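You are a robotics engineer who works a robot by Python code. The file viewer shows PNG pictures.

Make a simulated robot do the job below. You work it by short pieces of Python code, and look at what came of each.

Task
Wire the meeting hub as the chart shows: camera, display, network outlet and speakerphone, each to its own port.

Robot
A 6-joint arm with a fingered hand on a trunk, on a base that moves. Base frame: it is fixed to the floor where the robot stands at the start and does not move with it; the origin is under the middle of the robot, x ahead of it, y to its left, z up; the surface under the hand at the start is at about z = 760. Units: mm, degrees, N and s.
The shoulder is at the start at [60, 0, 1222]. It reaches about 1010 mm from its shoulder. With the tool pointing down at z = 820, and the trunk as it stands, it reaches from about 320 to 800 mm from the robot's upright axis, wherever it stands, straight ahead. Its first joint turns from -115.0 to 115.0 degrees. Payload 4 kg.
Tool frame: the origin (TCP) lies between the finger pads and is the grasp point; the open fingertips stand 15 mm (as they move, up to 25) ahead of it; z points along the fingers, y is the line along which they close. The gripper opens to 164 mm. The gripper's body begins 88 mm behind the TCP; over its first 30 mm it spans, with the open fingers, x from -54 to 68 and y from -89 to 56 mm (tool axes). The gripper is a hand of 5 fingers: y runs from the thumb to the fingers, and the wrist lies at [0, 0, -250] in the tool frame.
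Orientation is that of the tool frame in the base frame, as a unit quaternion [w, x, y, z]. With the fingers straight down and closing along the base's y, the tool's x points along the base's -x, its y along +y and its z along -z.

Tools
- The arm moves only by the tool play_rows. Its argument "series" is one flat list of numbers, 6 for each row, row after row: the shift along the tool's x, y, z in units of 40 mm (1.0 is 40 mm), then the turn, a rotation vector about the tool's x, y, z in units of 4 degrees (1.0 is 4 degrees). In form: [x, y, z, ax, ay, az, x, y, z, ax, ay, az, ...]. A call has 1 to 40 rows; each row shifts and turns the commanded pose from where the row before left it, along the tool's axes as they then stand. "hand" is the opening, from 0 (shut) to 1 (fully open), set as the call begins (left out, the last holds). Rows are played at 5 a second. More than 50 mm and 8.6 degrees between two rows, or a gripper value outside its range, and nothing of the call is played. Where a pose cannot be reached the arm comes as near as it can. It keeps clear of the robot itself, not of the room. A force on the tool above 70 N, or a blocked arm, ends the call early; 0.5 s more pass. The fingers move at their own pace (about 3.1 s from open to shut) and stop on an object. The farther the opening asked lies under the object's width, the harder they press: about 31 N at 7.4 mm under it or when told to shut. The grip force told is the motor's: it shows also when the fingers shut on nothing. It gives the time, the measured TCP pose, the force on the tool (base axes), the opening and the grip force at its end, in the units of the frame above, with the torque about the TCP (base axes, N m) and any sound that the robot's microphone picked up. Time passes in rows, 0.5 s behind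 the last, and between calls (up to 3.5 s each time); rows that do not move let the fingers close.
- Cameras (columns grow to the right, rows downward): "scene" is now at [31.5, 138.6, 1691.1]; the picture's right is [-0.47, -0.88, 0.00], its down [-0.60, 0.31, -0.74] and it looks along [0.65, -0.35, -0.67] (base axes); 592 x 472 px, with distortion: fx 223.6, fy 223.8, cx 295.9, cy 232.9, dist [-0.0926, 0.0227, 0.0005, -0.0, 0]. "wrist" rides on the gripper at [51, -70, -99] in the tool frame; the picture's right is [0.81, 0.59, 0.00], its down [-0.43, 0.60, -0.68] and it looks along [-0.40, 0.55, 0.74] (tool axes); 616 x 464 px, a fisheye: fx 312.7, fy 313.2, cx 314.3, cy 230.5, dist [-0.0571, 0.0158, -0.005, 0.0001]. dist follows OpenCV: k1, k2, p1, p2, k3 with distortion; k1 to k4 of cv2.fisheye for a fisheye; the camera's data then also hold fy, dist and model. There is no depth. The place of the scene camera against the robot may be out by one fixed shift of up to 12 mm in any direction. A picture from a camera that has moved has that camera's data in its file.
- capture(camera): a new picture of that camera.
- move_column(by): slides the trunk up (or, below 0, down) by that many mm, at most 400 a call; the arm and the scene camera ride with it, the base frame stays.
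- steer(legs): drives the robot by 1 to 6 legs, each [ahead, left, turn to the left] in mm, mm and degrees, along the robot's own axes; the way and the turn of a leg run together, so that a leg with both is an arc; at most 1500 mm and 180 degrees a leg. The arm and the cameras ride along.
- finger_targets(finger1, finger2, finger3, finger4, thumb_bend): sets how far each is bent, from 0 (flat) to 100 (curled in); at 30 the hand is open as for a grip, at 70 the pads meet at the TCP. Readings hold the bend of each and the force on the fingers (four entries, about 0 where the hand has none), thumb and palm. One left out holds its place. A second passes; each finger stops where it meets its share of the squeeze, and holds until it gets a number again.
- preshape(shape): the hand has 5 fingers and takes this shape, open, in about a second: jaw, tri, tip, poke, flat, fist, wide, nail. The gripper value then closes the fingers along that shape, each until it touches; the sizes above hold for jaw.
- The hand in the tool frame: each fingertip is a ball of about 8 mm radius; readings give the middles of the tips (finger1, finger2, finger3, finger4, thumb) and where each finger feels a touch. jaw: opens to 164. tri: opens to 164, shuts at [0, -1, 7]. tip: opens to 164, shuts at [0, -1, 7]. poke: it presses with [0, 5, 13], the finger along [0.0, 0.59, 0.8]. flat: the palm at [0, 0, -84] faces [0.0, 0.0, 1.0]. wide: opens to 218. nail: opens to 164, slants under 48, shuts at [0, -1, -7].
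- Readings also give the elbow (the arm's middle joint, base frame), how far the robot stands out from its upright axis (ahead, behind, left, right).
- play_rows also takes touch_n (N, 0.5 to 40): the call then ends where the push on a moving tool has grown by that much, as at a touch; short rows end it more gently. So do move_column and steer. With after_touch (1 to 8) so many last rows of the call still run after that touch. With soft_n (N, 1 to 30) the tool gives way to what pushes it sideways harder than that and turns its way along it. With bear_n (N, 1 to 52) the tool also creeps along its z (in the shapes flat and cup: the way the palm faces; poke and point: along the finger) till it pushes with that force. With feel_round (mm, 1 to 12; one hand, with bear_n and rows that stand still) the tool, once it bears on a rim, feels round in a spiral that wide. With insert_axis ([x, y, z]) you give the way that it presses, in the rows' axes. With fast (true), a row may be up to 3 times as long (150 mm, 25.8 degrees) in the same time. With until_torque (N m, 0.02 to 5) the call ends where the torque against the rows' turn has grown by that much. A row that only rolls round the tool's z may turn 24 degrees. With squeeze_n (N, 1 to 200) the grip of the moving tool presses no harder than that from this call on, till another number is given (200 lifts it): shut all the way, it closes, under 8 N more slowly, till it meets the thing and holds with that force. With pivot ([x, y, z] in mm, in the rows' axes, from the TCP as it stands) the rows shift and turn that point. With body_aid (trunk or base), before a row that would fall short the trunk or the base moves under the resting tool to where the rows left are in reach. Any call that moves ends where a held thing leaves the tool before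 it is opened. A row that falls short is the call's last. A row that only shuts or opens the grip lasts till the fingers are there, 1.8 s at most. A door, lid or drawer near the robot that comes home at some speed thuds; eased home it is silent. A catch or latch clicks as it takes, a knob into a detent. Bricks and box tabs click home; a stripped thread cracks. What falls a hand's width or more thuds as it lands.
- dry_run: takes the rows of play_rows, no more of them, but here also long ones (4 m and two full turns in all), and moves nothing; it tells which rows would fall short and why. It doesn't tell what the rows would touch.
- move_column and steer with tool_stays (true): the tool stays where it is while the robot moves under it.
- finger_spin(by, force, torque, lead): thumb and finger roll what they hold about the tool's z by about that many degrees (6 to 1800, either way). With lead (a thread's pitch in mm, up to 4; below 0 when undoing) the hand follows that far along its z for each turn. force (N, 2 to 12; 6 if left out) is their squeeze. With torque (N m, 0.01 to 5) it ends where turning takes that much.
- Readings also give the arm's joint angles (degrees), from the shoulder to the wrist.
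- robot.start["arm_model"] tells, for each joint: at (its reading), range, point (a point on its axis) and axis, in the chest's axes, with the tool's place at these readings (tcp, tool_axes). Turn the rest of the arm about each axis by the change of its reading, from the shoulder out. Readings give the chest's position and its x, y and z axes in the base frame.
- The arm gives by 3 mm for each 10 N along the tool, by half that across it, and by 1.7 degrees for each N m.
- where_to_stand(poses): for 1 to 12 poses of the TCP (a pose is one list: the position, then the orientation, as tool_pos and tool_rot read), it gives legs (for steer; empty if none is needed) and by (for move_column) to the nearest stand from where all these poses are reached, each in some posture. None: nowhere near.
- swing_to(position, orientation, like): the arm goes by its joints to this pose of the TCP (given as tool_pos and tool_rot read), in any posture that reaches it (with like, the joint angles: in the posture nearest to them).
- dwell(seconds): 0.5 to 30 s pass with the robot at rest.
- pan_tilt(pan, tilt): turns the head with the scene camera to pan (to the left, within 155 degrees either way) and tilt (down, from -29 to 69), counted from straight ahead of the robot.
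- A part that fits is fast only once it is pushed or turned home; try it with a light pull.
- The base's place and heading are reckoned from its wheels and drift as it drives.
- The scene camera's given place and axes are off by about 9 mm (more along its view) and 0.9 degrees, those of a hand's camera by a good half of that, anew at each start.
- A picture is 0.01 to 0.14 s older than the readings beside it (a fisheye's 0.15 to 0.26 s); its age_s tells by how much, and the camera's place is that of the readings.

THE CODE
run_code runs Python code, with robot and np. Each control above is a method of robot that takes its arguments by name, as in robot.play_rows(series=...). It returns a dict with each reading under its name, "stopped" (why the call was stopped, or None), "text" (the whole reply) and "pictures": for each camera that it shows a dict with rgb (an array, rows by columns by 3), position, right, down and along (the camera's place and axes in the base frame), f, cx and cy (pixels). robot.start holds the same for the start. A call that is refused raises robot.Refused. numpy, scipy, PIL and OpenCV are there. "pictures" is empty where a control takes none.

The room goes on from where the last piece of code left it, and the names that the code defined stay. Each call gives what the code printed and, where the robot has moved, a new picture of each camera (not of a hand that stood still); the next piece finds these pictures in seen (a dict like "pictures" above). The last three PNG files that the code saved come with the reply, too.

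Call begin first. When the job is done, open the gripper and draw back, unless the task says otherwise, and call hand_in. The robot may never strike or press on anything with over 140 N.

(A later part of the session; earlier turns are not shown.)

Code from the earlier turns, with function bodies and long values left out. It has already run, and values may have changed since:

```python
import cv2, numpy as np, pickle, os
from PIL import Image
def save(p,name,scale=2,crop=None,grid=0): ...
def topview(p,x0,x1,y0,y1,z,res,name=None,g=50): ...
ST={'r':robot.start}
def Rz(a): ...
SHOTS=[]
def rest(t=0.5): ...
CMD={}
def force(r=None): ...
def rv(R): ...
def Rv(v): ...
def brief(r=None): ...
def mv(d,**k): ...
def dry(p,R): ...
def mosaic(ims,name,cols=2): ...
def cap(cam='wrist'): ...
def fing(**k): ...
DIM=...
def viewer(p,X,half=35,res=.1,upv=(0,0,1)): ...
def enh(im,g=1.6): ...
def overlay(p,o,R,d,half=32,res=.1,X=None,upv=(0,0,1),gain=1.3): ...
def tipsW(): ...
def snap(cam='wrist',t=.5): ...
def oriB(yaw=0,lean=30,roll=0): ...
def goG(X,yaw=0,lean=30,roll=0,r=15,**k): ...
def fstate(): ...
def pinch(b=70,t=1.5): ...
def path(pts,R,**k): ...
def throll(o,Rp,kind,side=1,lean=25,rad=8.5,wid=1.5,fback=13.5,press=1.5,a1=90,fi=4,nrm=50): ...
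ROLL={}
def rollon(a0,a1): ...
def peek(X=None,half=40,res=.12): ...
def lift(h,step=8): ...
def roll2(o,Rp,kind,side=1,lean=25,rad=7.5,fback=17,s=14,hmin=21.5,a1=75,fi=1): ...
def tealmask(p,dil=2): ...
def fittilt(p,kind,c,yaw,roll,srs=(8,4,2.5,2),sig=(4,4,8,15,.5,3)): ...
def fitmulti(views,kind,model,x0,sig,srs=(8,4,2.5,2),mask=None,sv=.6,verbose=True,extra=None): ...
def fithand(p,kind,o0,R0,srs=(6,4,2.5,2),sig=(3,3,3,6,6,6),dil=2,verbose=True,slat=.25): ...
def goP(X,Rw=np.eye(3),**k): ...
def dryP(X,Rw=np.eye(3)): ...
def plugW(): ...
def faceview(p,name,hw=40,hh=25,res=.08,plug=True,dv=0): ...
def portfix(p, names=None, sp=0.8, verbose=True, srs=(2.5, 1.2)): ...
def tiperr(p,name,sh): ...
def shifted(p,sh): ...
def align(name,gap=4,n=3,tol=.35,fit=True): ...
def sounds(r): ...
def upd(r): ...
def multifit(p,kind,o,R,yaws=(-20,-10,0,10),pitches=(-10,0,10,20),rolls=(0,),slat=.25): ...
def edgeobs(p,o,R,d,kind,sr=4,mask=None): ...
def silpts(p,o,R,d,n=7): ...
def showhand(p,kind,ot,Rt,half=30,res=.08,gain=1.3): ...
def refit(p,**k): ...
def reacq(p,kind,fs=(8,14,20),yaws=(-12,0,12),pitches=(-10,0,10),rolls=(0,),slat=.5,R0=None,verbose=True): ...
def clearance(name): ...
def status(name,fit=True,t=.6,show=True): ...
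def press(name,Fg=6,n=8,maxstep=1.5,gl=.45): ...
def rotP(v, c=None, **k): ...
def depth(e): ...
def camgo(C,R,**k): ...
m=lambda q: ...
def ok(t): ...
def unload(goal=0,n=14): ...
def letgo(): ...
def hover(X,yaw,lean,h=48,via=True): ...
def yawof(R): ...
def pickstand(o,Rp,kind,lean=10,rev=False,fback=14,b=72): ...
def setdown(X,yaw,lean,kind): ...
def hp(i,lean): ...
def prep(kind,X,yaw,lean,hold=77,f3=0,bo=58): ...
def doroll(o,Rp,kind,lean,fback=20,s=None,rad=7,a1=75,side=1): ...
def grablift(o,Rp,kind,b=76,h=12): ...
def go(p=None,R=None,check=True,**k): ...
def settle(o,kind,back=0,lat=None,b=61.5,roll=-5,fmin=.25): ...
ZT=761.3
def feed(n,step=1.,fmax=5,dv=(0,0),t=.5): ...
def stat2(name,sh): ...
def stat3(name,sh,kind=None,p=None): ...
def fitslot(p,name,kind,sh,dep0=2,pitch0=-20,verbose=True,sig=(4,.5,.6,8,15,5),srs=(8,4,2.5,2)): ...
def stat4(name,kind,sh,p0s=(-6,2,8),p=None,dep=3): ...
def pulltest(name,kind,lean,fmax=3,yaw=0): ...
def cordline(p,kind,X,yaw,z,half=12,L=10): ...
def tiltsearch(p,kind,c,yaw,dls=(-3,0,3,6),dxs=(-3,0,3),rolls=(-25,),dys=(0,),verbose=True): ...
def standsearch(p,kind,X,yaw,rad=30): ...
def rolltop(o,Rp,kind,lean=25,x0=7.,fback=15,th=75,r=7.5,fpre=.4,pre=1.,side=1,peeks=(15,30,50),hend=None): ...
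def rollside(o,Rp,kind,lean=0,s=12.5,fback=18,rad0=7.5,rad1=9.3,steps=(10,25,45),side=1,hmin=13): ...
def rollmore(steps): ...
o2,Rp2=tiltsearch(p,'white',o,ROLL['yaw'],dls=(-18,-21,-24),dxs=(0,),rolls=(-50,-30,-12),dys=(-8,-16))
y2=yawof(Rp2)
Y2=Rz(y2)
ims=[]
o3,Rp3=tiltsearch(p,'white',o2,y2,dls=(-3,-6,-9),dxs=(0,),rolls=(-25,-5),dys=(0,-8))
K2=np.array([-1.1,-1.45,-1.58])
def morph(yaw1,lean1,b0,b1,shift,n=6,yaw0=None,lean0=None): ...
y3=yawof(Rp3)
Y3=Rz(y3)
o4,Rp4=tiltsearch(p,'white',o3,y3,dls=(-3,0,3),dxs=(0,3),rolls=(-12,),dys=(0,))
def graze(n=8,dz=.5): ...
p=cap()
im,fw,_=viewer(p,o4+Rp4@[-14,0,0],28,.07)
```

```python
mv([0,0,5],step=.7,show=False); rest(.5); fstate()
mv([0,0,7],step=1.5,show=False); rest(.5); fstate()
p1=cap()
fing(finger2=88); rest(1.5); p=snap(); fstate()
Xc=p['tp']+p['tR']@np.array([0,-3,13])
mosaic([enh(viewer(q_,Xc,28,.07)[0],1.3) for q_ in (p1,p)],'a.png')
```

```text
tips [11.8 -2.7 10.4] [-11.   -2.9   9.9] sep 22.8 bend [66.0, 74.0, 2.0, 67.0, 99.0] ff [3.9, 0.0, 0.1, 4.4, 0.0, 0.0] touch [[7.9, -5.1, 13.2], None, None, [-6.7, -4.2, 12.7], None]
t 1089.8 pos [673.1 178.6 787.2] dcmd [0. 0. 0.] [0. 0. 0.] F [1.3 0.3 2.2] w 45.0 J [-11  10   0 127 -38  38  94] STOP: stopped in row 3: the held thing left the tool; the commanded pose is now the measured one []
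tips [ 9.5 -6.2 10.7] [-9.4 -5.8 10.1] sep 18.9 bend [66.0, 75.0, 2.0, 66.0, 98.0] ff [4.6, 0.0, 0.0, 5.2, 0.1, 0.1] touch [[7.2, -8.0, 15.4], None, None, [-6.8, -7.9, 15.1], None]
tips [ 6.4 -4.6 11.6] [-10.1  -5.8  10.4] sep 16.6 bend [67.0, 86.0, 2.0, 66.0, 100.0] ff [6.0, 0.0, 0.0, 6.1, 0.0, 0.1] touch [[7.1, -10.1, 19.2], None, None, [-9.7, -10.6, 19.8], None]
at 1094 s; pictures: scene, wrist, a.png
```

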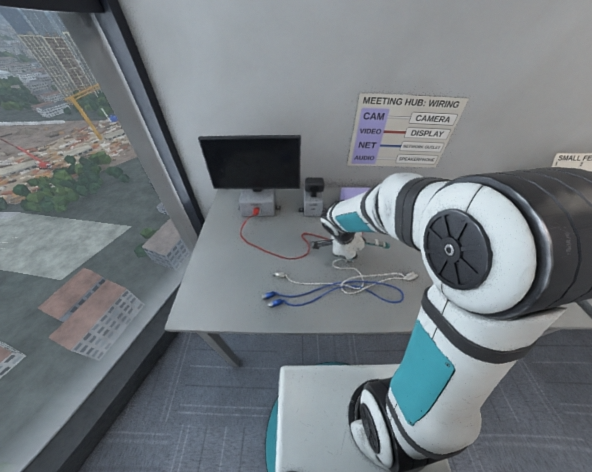

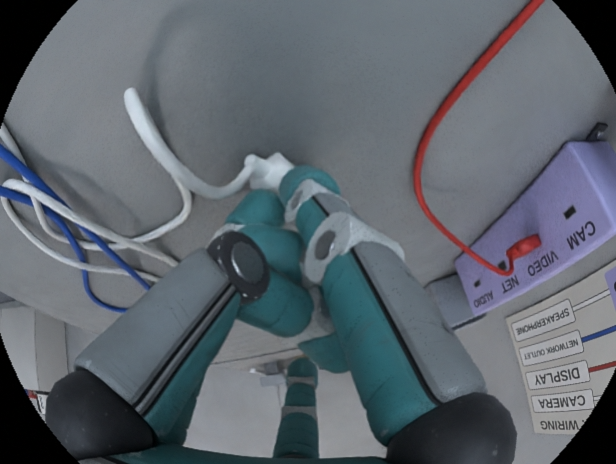

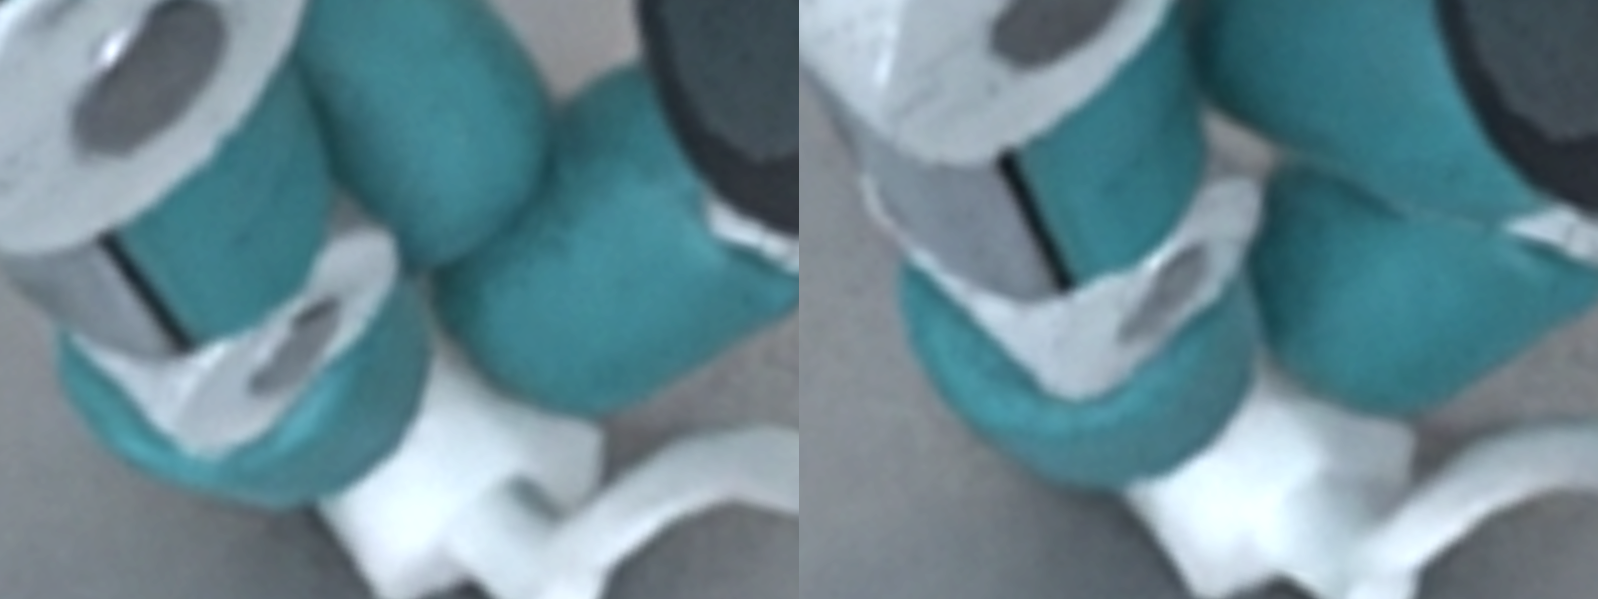

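```python
print(force().round(1))
mv([0,0,4],step=2,show=False); fing(finger1=60,finger4=60); rest(.7); lift(40)
goG([690,195,ZT+60],-35,10,step=8,astep=4,show=False); p=snap()
topview(p,610,760,110,270,ZT+6,.18,'a.png',g=10)
```

```text
[0.1 0.6 2.3]
at 1101 s; pictures: scene, wrist, a.png
```

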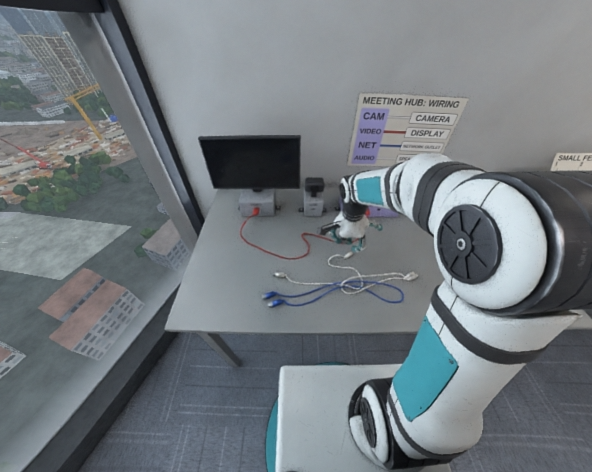

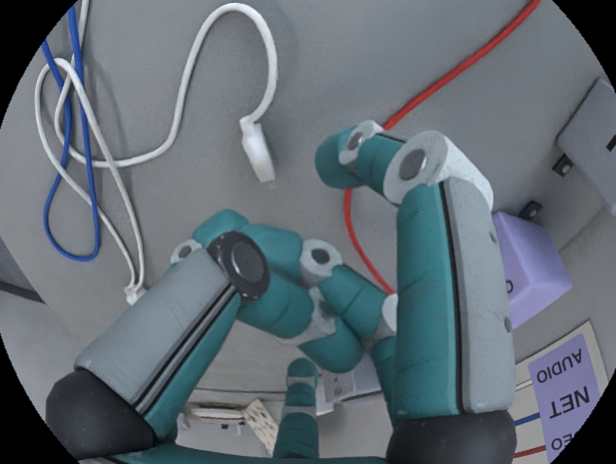

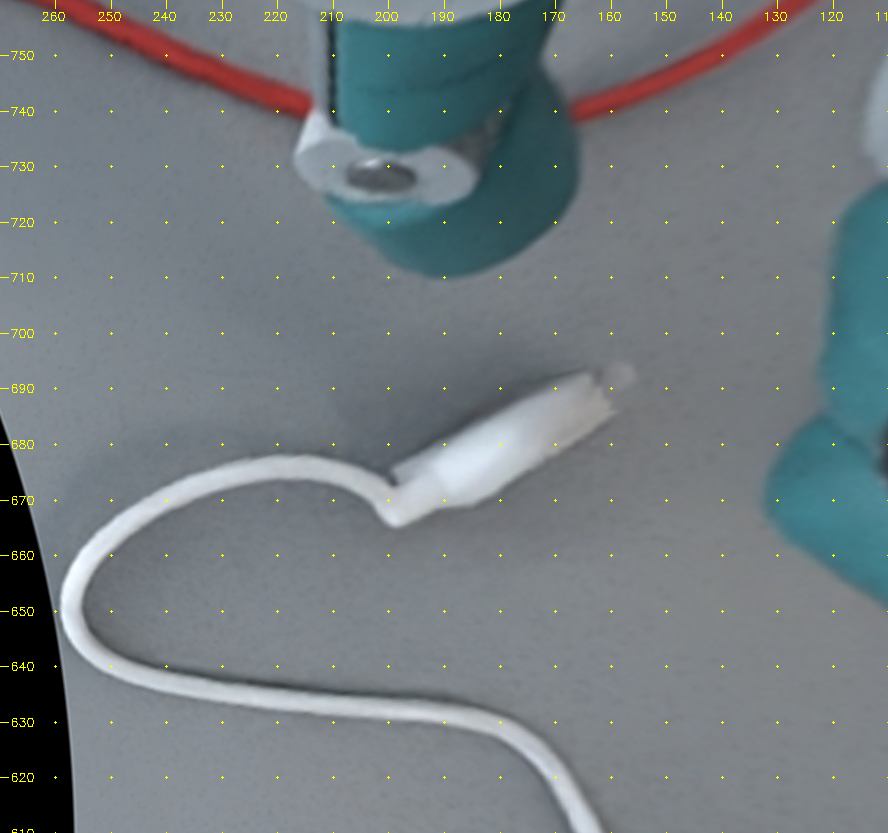

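```python
def pickup(p,kind,X,yaw,lean=12,fback=13,b=71,bo=63,rad=30,h=None):
    o,Rp=standsearch(p,kind,X,yaw,rad=rad); yaw=yawof(Rp); G=o+Rp@[-fback,0,0]; G[2]=ZT+(h or 12.5)
    fing(finger1=bo,finger4=bo)
    goG(G+[0,0,22],yaw,lean,r=13,step=10,astep=5,show=False); r=goG(G,yaw,lean,r=13,step=3,touch_n=4,show=False)
    pinch(b,1.0); print(' F',force().round(1)); mv([0,0,14],step=3,show=False); rest(.5); fstate()
    return G,yaw
def carry(pts,lean=12,h=28,step=7):
    for x,y,yaw in pts: goG([x,y,ZT+h],yaw,lean,r=13,step=step,astep=4,show=False)
def putdown(x,y,yaw,lean=12,h=13,bo=61):
    goG([x,y,ZT+h],yaw,lean,r=13,step=2.5,touch_n=4,show=False); rest(.5); print(' F',force().round(1))
    fing(finger1=bo,finger4=bo); rest(.6); lift(35)
G,yw=pickup(p,'white',[681,178],-60)
carry([(700,200,-20),(705,215,22)]); putdown(705,215,22)
goG([610,400,ZT+90],60,12,step=20,show=False); goG([606,420,ZT+55],80,12,step=10,show=False); p=snap()
G,yw=pickup(p,'white',[604,424],94)
ps=cap('scene'); save(ps,'b.png',4,crop=(220,200,450,345))
```

```text
white front [687.  169.7] yaw -58.4 table 761.3 n 38
[(1440, 37, [687.2, 169.7, -58.0]), (1408, 36, [687.1, 169.7, -58.2]), (1096, 29, [684.9, 172.9, -59.0]), (557, 22, [691.0, 164.2, -56.9])]
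tips [10.3 -2.6  7.7] [-9.9 -2.2  7.9] sep 20.2 bend [68.0, 86.0, 2.0, 68.0, 100.0] ff [10.5, 0.0, 0.0, 10.5, 0.0, 0.0] touch [[5.7, -1.7, 7.8], None, None, [-3.8, -1.8, 8.0], None]
 F [ 0.3 -0.6  2.1]
tips [ 9.9 -2.8  8. ] [-10.5  -2.5   9.1] sep 20.4 bend [68.0, 86.0, 2.0, 68.0, 100.0] ff [10.1, 0.0, 0.1, 10.1, 0.0, 0.0] touch [[5.2, -2.7, 8.5], None, None, [-3.9, -3.2, 7.8], None]
 F [ 0.1 -0.2  1.7]
white front [601.8 436.9] yaw 89.8 table 760.9 n 42
[(1360, 38, [601.8, 436.9, 89.6]), (1326, 37, [601.8, 436.8, 89.9]), (647, 25, [601.8, 441.3, 89.6]), (637, 25, [601.8, 432.9, 89.6])]
tips [10.7 -2.6  8.7] [-9.4 -2.   6.7] sep 20.2 bend [68.0, 86.0, 2.0, 69.0, 99.0] ff [11.0, 0.1, 0.0, 10.6, 0.0, 0.0] touch [[5.4, -2.0, 8.2], None, None, [-4.6, -2.3, 7.8], None]
 F [-0.4 -0.4  1.7]
tips [11.  -3.1  8.2] [-9.4 -2.   6.7] sep 20.5 bend [68.0, 86.0, 2.0, 69.0, 100.0] ff [10.6, 0.0, 0.0, 10.5, 0.0, 0.0] touch [[5.3, -2.1, 8.0], None, None, [-3.4, -2.3, 7.6], None]
at 1133 s; pictures: scene, wrist, b.png
```

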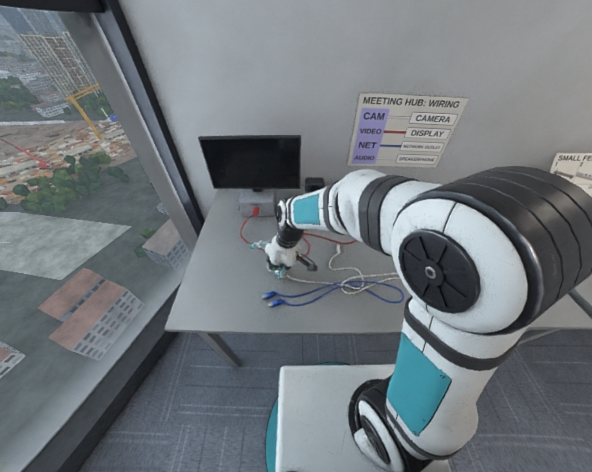

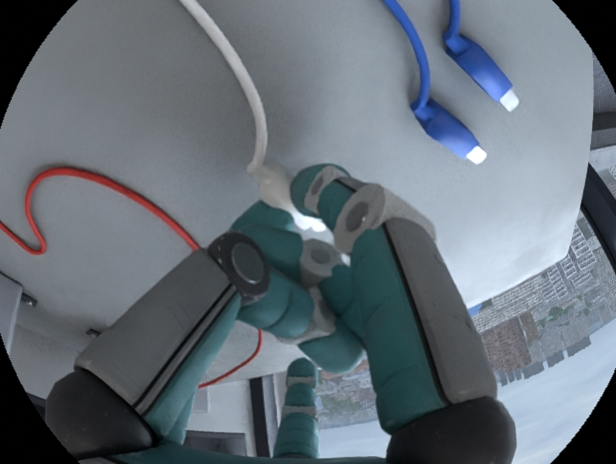

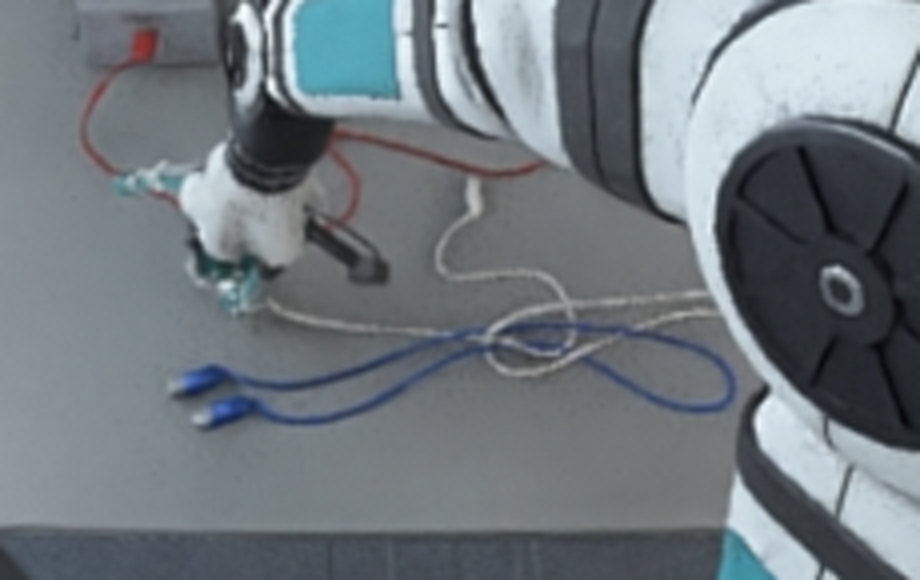

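```python
carry([(630,365,60),(672,298,18)]); putdown(672,298,18)
goG([690,255,ZT+85],5,10,step=10,show=False); p=snap()
topview(p,590,770,160,370,ZT+6,.22,'a.png',g=10)
```

```text
F [ 0.2 -0.   1.4]
at 1146 s; pictures: scene, wrist, a.png
```

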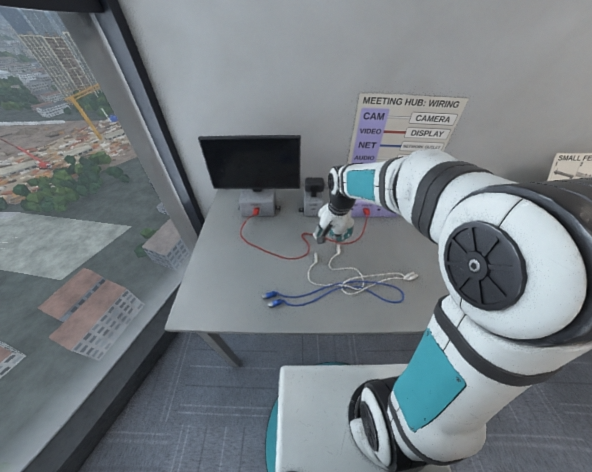

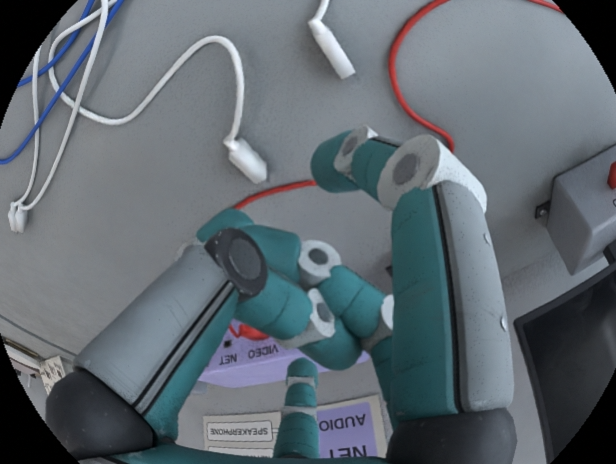

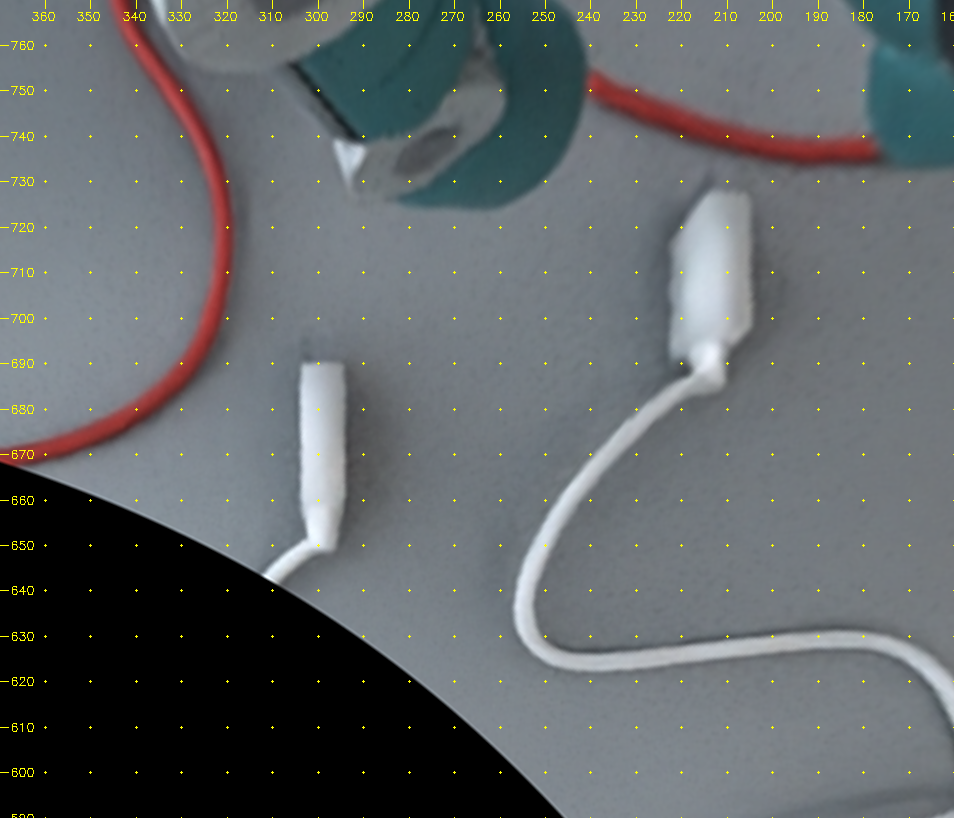

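```python
oB,RB=standsearch(p,'white',[670,299],0)
def rollflat2(kind,X,yaw,fback=17,hs=((-3.5,13.5),(0,13.5),(3,15.6),(6.5,17.8),(11,18.4),(17,18.4)),hold=71.5,rad0=7.5):
    d=DIM[kind]; T=d['T']
    fing(finger1=59,finger4=59,finger2=hold); rest(1)
    goG([X[0]-4*np.cos(np.radians(yaw)),X[1]-4*np.sin(np.radians(yaw)),ZT+42],yaw,10,step=10,astep=4,show=False); p=snap()
    o,Rp=standsearch(p,kind,X,yaw); im=overlay(p,o,Rp,d,28,.12)
    yaw=yawof(Rp); e=-Rz(yaw)[:,1]; R=oriB(yaw,0); t=np.array([-1.4,-.4,-.2])+K2*(hold-75)
    face=o+Rp@[-fback,0,0]-e*(T/2+rad0); face[2]=ZT
    P=lambda q: face+e*q[0]+np.array([0,0,q[1]])-R@t
    go(P((hs[0][0],35)),R,astep=4,show=False); go(P((hs[0][0],14)),R,step=4,show=False); rest()
    for i in range(12):
        if force()[2]>1.0 or max(ST['r']['finger forces'][:4])>.4: break
        mv([0,0,-.5],step=1,show=False); rest(.5)
    zt=(CMD['p']+R@t)[2]-ZT; print('desk touch at holder height',zt.round(1),(tipsW()[:4,2]-ZT).round(1),force().round(1))
    dz=np.clip(zt-11.4,-1.5,1.5)
    ROLL.update(P=lambda q:P(q)+[0,0,dz],R=R,c=o+Rp@[-fback,0,0]+e*8-[0,0,5],yaw=yaw,e=e,lean=0,o=o,hold=hold)
    path([ROLL['P'](q) for q in hs[:2]],R)
    ims=[im]
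    for q in hs[2:]:
        go(ROLL['P'](q),R,step=1.2,show=False); rr=rest(.5); ims.append(peek(half=28,res=.12))
        print(q,'ff',rr['finger forces'][:4],'F',force().round(1))
    return ims
def flatfit(kind,dls,rolls,dys=(0,-10),ref=None,yaw=None,dxs=(0,)):
    p=cap(); o,Rp=tiltsearch(p,kind,ROLL['o'] if ref is None else ref,ROLL['yaw'] if yaw is None else yaw,dls=dls,dxs=dxs,rolls=rolls,dys=dys)
    print(' tips in plug frame',((tipsW()[[0,1,3]]-o)@Rz(yawof(Rp))).round(1).tolist())
    return o,Rp,overlay(p,o,Rp,DIM[kind],28,.12)
ims=rollflat2('white',[705,215],0)
o2,Rp2,im=flatfit('white',(-8,-11,-14),(-55,-35,-15))
mosaic(ims+[im],'a.png',3)
```

```text
white front [685.6 299.3] yaw 0.3 table 761.7 n 58
[(1934, 55, [685.6, 299.3, 0.4]), (1934, 55, [685.6, 299.3, 0.4]), (1906, 54, [685.7, 299.3, 0.2]), (1170, 39, [684.6, 299.2, -0.2])]
white front [720.7 215.6] yaw 0.2 table 761.9 n 49
[(2101, 43, [720.7, 215.7, 0.1]), (2071, 42, [720.8, 215.6, 0.0]), (535, 17, [717.3, 215.4, -0.7]), (530, 20, [725.9, 215.4, -0.0])]
desk touch at holder height 9.5 [ 7.6  9.1 25.1  8.1] [ 0.2 -0.2  1.3]
(3, 15.6) ff [0.1, 0.0, 0.1, 0.0] F [-0.2 -0.  -0.2]
(6.5, 17.8) ff [0.0, 0.0, 0.0, 0.1] F [-0.4 -0.3  0.6]
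(11, 18.4) ff [0.0, 0.1, 0.0, 0.1] F [0.2 0.4 0. ]
(17, 18.4) ff [0.0, 0.0, 0.1, 0.0] F [-0.1  0.2  0.1]
front [717.  196.7] yaw,roll,table,pitch [-21.7 -56.5 762.7  -2.7] n 33 front rel. grasp [ 22.4 -10.7  -5.5]
 tips in plug frame [[-39.1, 27.1, 5.7], [-17.3, 8.8, 7.2], [-19.0, -27.1, 7.0]]
at 1171 s; pictures: scene, wrist, a.png
```

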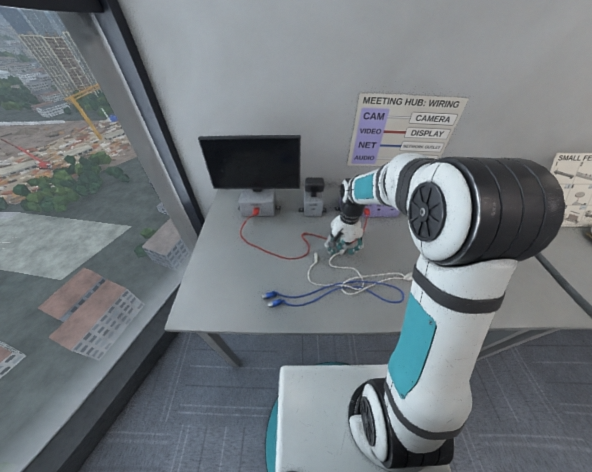

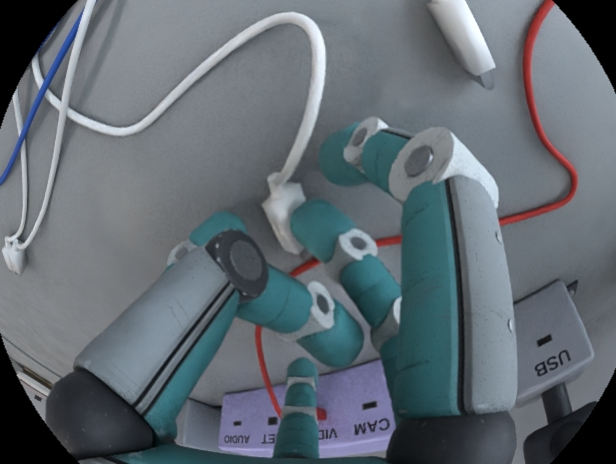

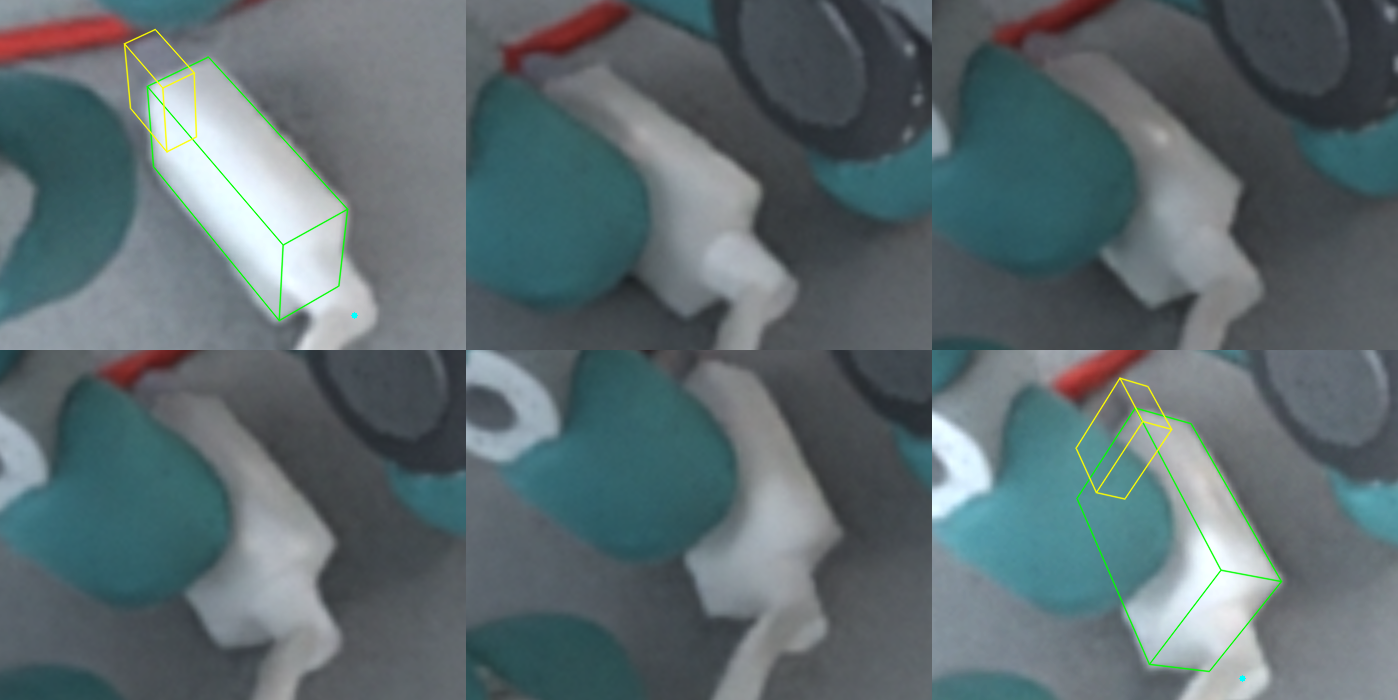

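```python
y2=yawof(Rp2); Y2=Rz(y2); ims=[]
for dx,dl,dz in ((-2,1.8,2.8),(0,3,.5),(0,3,-.3),(0,3,-.6)):
    mv(Y2@[dx,-dl,dz],step=1,show=False); rr=rest(.5); print('ff',rr['finger forces'][:4],'F',force().round(1),'h',(tipsW()[[0,1,3],2]-ZT).round(1)); ims.append(peek(X=o2+Y2@[-14,-5,0],half=28,res=.12))
o3,Rp3,im=flatfit('white',(-4,-7,-10),(-45,-25,-8),ref=o2,yaw=y2)
mosaic(ims+[im],'a.png',3)
```

```text
ff [0.0, 0.1, 0.0, 0.1] F [-0.  -0.1  0.2] h [17.6 19.1 18.9]
ff [0.0, 0.0, 0.1, 0.0] F [ 0.1  0.3 -0.2] h [18.3 19.8 19.6]
ff [0.1, 0.1, 0.1, 0.1] F [-0.2  0.   0.1] h [17.6 19.1 18.9]
ff [0.0, 0.2, 0.1, 0.0] F [ 0.3 -0.1  0.1] h [17.4 18.9 18.7]
front [714.3 187.1] yaw,roll,table,pitch [-27.6 -20.9 761.4  -0.2] n 31 front rel. grasp [ 26.2  -0.4 -10.4]
 tips in plug frame [[-43.0, 21.6, 10.6], [-19.4, 5.7, 12.1], [-17.4, -30.3, 11.9]]
at 1178 s; pictures: scene, wrist, a.png
```

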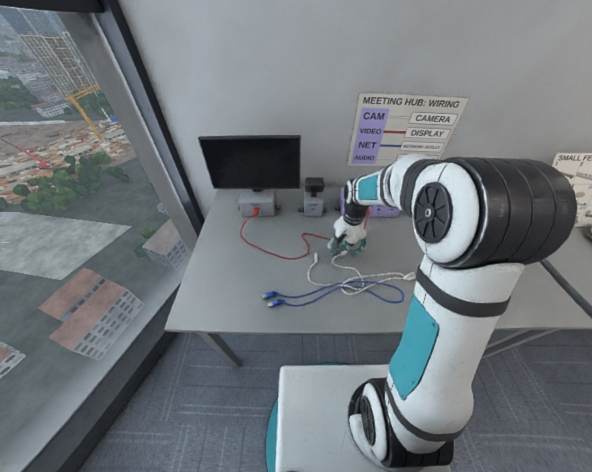

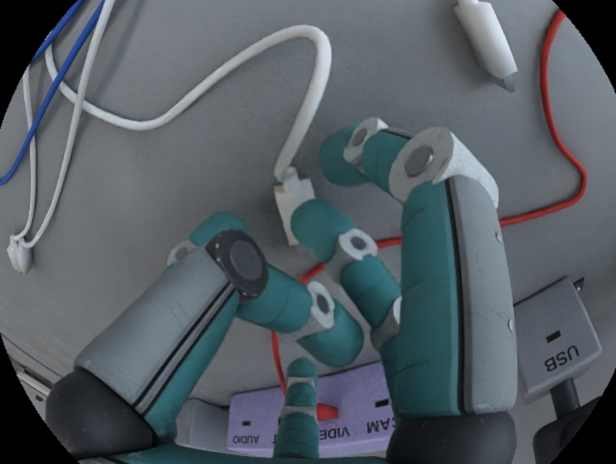

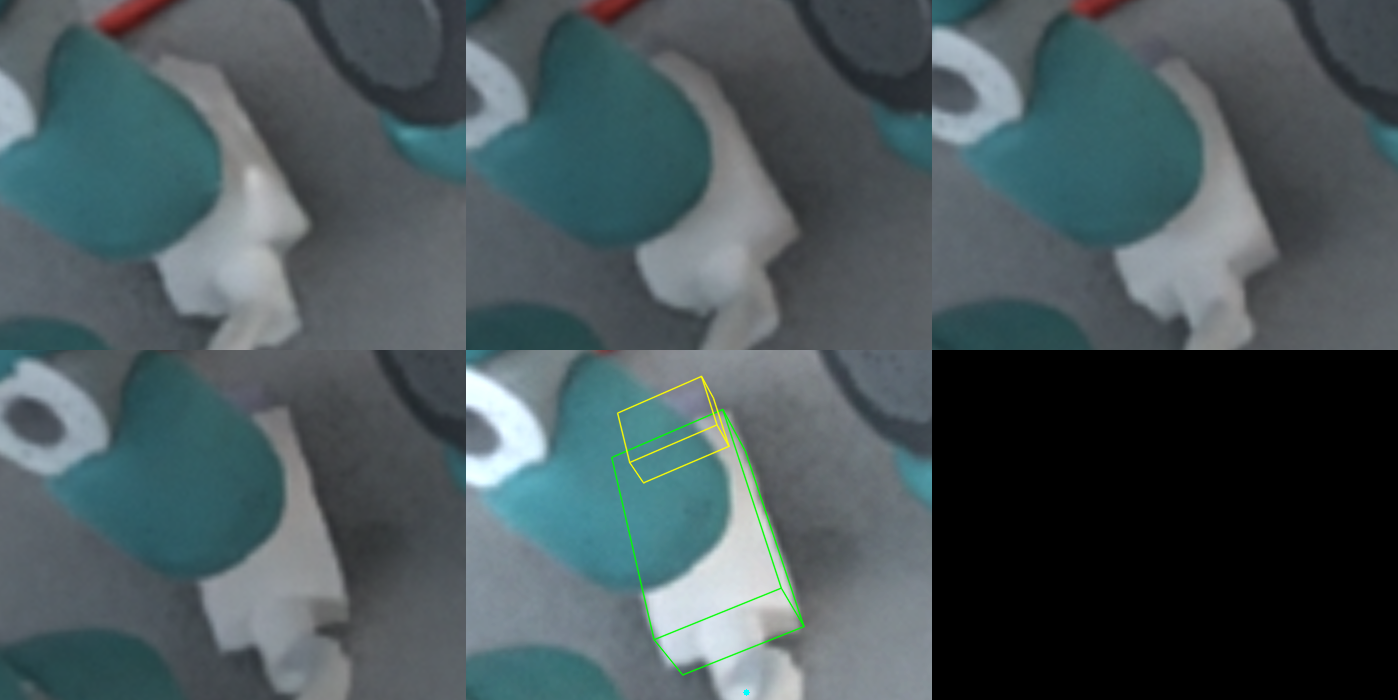

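```python
y3=yawof(Rp3); Y3=Rz(y3)
mv(Y3@[0,-4,-.6],step=1,show=False); rest(.5)
fing(finger1=61,finger4=61)
morph(y3,25,71.5,75,Y3@[4,-2,0])
o4,Rp4,im=flatfit('white',(-3,0,3),(-6,),dys=(0,-7),ref=o3,yaw=y3,dxs=(0,3))
Image.fromarray(overlay(SHOTS[-1],o4,Rp4,DIM['white'],28,.07)).save('a.png'); brief()
```

```text
1 ff [0.1, 0.1, 0.1, 0.0] F [-0.1 -0.3  0. ] h [15.3 19.8 16.9]
2 ff [0.0, 0.3, 0.0, 0.0] F [-0.1  0.1 -0. ] h [11.8 17.2 14. ]
3 ff [0.0, 0.1, 0.0, 0.0] F [ 0.2 -0.3  0.3] h [11.5 17.9 13.8]
4 ff [0.1, 0.5, 0.0, 0.0] F [-0.2 -0.   0.8] h [10.1 17.9 12.3]
5 ff [0.0, 2.9, 0.1, 0.0] F [-0.3 -0.3  1.4] h [10.1 18.5 11.4]
6 ff [0.1, 0.1, 0.1, 0.0] F [0.2 0.2 0.4] h [ 6.7 16.6  7.1]
front [711.  187.9] yaw,roll,table,pitch [-32.5 -10.  761.2   2.8] n 20 front rel. grasp [13.4 -0.5 -1.1]
 tips in plug frame [[-18.5, 24.1, -0.1], [-13.3, -2.1, 9.7], [-15.2, -27.1, 0.2]]
t 1196.6 pos [701.  193.7 777.9] dcmd [ 1.4 -1.3 -2.1] [ 0.1 -0.1  0.2] F [0.2 0.2 0.4] w 49.2 J [ -8  10   0 129 -35  25  65]  []
at 1197 s; pictures: scene, wrist, a.png
```

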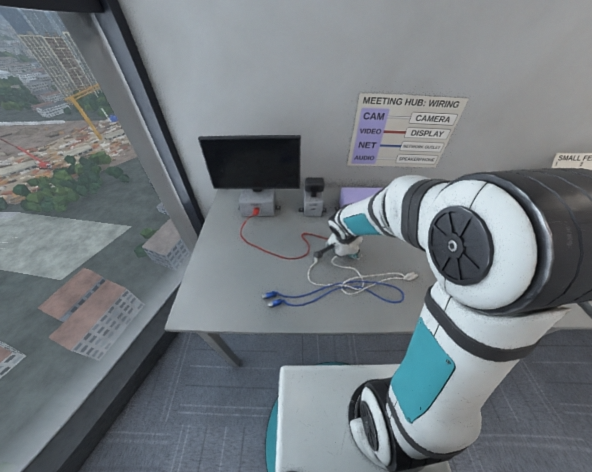

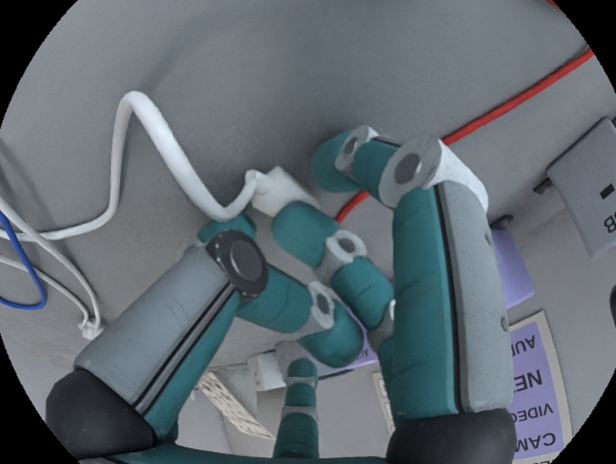

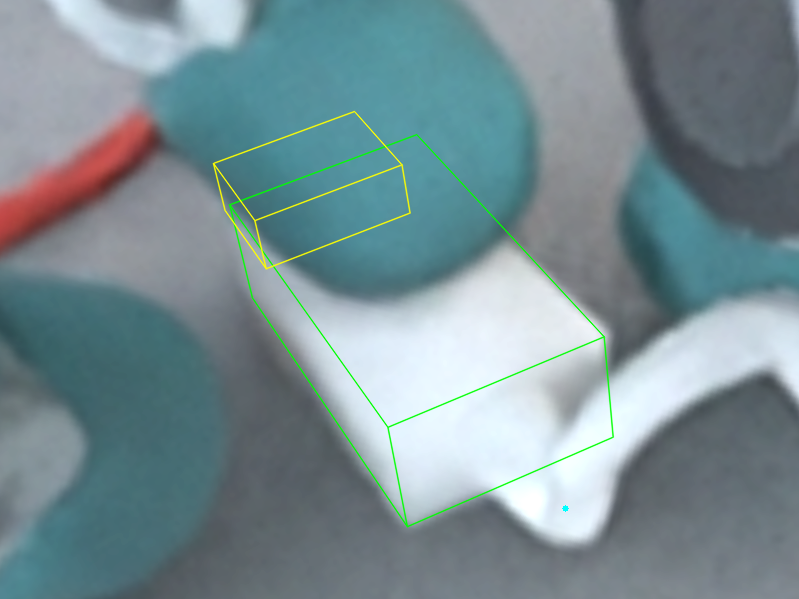

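```python
fing(finger1=64.5,finger4=64.5); rest(.5); graze()
def lightpinch(b0=66,f=1.2,db=.4,n=8):
    b=b0
    for i in range(n):
        fing(finger1=b,finger4=b); r=rest(.5); ff=r['finger forces']; t=np.array(r['fingertips'])
        print(round(b,1),ff[:4],'sep',np.linalg.norm(t[0]-t[3]).round(1),'z',t[[0,3],2],'F',force().round(1),[x for x in (r.get('touch') or []) if x])
        if min(ff[0],ff[3])>f: break
        b+=db
    return b
bl=lightpinch()
p=cap(); im,fw,_=viewer(p,o4+Rp4@[-14,0,0],28,.07); Image.fromarray(enh(im,1.3)).save('a.png')
```

```text
graze 2 [0.1, 0.7, 0.0, 0.0] [-0.5  0.1  1.3] [ 7.4 17.2  9.3]
66 [0.1, 3.0, 0.0, 0.6] sep 29.7 z [6.6 6. ] F [-0.5 -0.1  2.1] [[-0.5, -5.9, 7.7], [-9.0, -4.9, 7.1]]
66.4 [0.2, 0.5, 0.0, 0.2] sep 31.1 z [6.6 6.6] F [ 0.1 -0.2  0.7] [[1.6, -5.5, 7.8]]
66.8 [0.2, 0.0, 0.0, 0.5] sep 31.2 z [6.6 7.9] F [-0.1 -0.4  0.3] [[-10.2, -7.4, 11.9]]
67.2 [1.2, 0.5, 0.0, 0.4] sep 29.3 z [6.1 6.3] F [-0.3 -0.1  1.5] [[6.7, -5.3, 9.8], [1.0, -6.9, 9.2], [-8.2, -5.1, 8.8]]
67.6 [2.9, 0.0, 0.1, 3.0] sep 27.8 z [5.8 5.8] F [0.6 0.3 1.6] [[9.9, -5.9, 7.6], [-6.6, -4.1, 6.8]]
at 1209 s; pictures: scene, wrist, a.png
```

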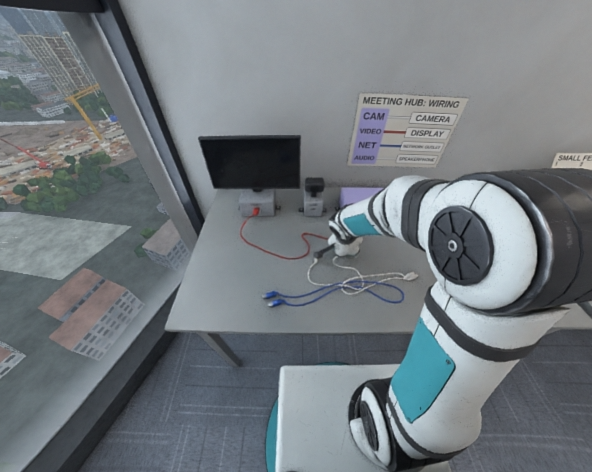

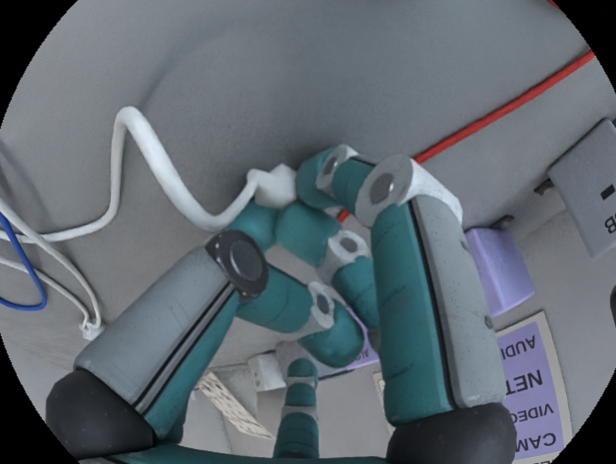

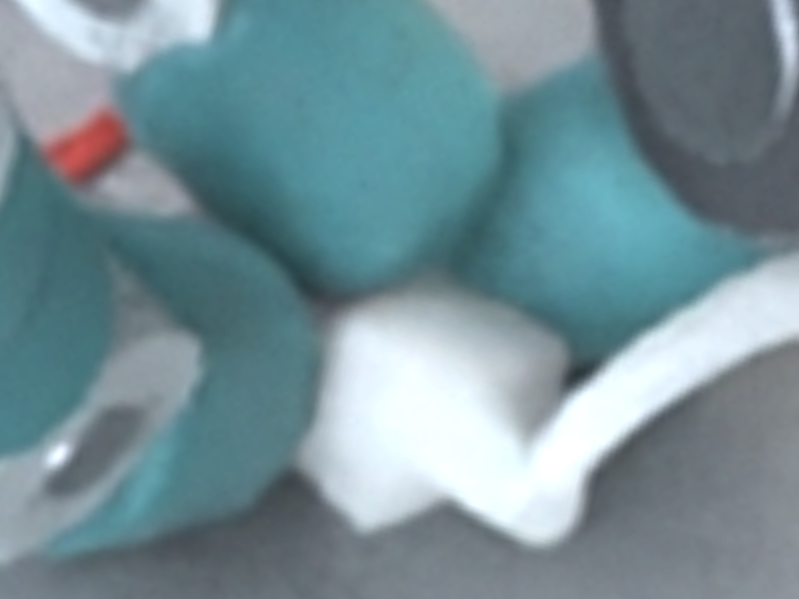

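```python
for dz in (3,5):
    mv([0,0,dz],step=.8,show=False); rest(.5); fstate(); print(force().round(1))
p=cap(); Xc=p['tp']+p['tR']@np.array([0,-5,10])
Image.fromarray(enh(viewer(p,Xc,28,.07)[0],1.3)).save('a.png')
```

```text
tips [15.1 -7.6  6.4] [-11.6  -4.1   5.8] sep 26.9 bend [66.0, 75.0, 2.0, 68.0, 98.0] ff [1.6, 0.1, 0.0, 2.9, 0.0, 0.1] touch [[9.7, -7.6, 10.5], None, None, [-6.3, -3.5, 7.3], None]
[-0.   0.2  0.4]
t 1212.2 pos [698.1 195.  784.1] dcmd [0. 0. 0.] [0. 0. 0.] F [-0.2 -0.1 -0.2] w 42.4 J [ -8   9   0 129 -34  25  64] STOP: stopped in row 5: the held thing left the tool; the commanded pose is now the measured one []
tips [12.5 -4.1  5.7] [-14.1  -3.8   7.1] sep 26.6 bend [67.0, 75.0, 2.0, 67.0, 99.0] ff [0.1, 0.1, 0.1, 0.0, 0.1, 0.0] touch None
[-0.2  0.2 -0.1]
at 1214 s; pictures: scene, wrist, a.png
```

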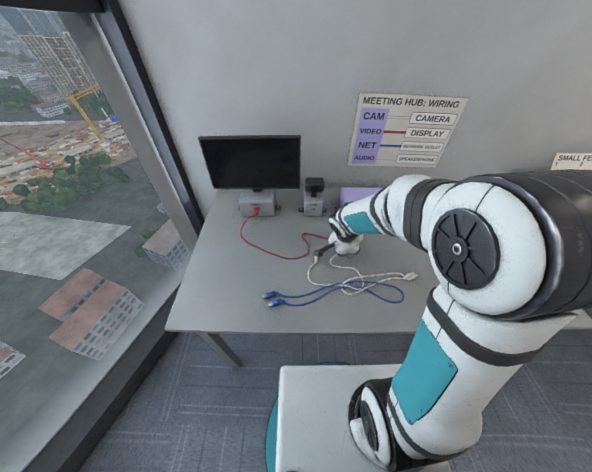

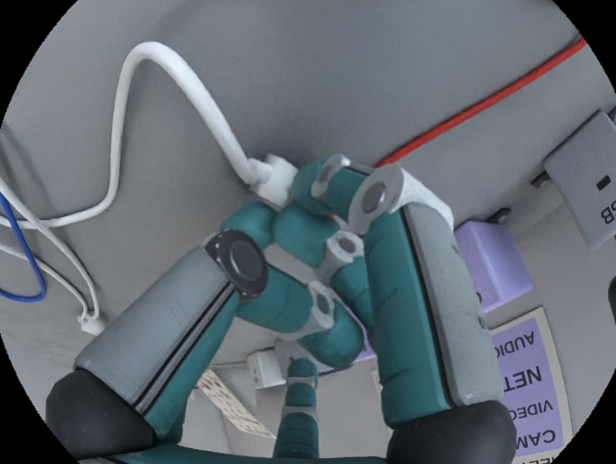

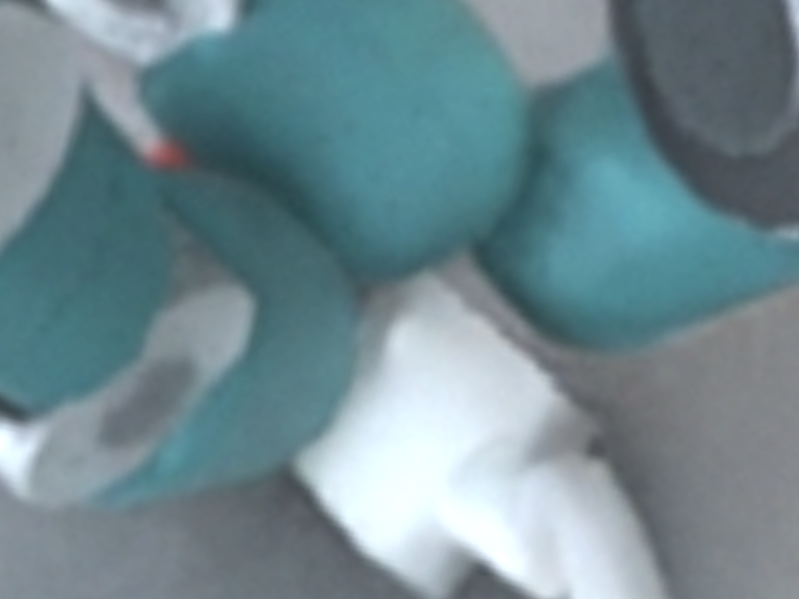

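```python
fing(finger1=59,finger4=59); lift(45)
fing(finger2=0); rest(2.5); fing(finger3=71.5); rest(2.5); print(np.array(ST['r']['fingertips']))
goG([697,200,ZT+45],-25,10,step=8,astep=4,show=False); p=snap()
o,Rp=standsearch(p,'white',[698,198],-30)
Image.fromarray(overlay(p,o,Rp,DIM['white'],45,.1)).save('a.png')
```

```text
[[ 29.   -9.7   6.1]
 [ 69.7  95.1 -11.2]
 [ -3.8   5.1   4.5]
 [-29.5  -9.5   6.8]
 [  0.1  27.7 -40.6]]
white front [713.4 190.2] yaw -26.1 table 761.2 n 23
[(572, 21, [715.5, 189.6, -25.0]), (528, 16, [713.4, 190.2, -26.0]), (343, 12, [710.4, 191.9, -25.0]), (306, 13, [718.5, 187.9, -26.2])]
at 1226 s; pictures: scene, wrist, a.png
```

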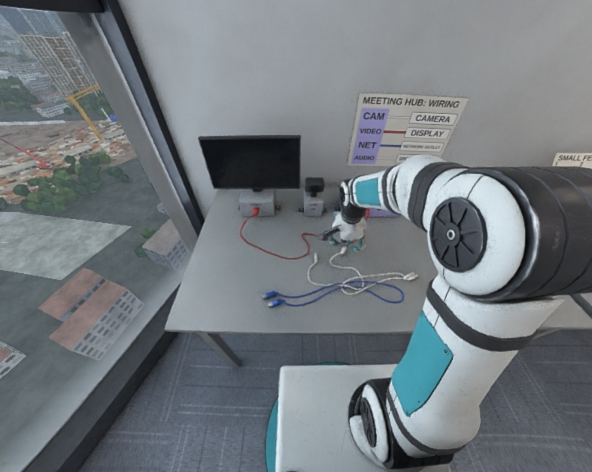

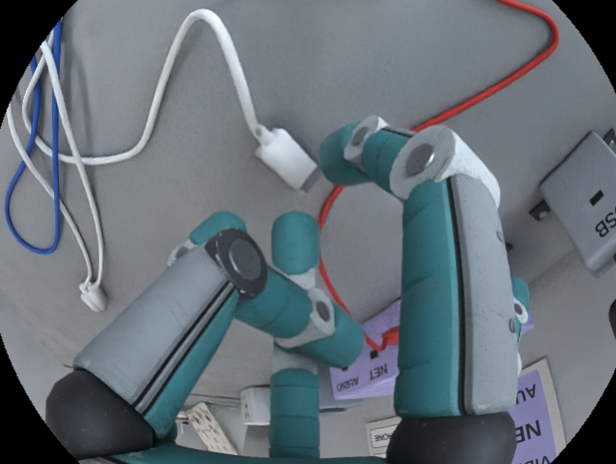

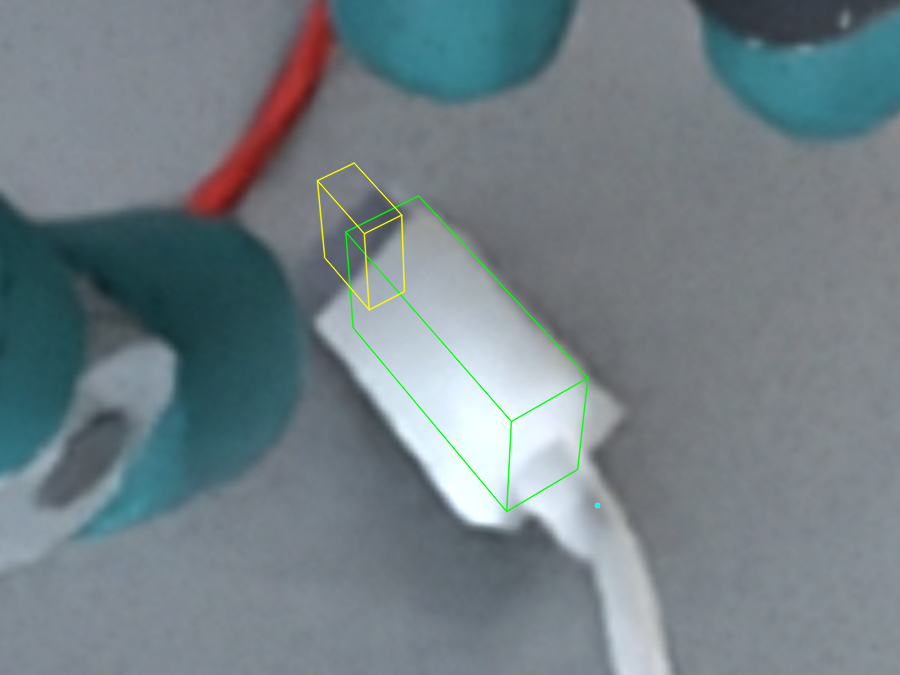

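```python
o,Rp=tiltsearch(p,'white',[715,191,0],-22,dls=(-3,0,3),dxs=(-2,2),rolls=(-55,-35),dys=(0,))
Image.fromarray(overlay(p,o,Rp,DIM['white'],30,.08)).save('a.png')
```

```text
front [713.6 192. ] yaw,roll,table,pitch [-27.1 -40.8 761.7  -0.8] n 45 front rel. grasp [ 17.4  -1.9 -35. ]
at 1226 s; pictures: a.png
```

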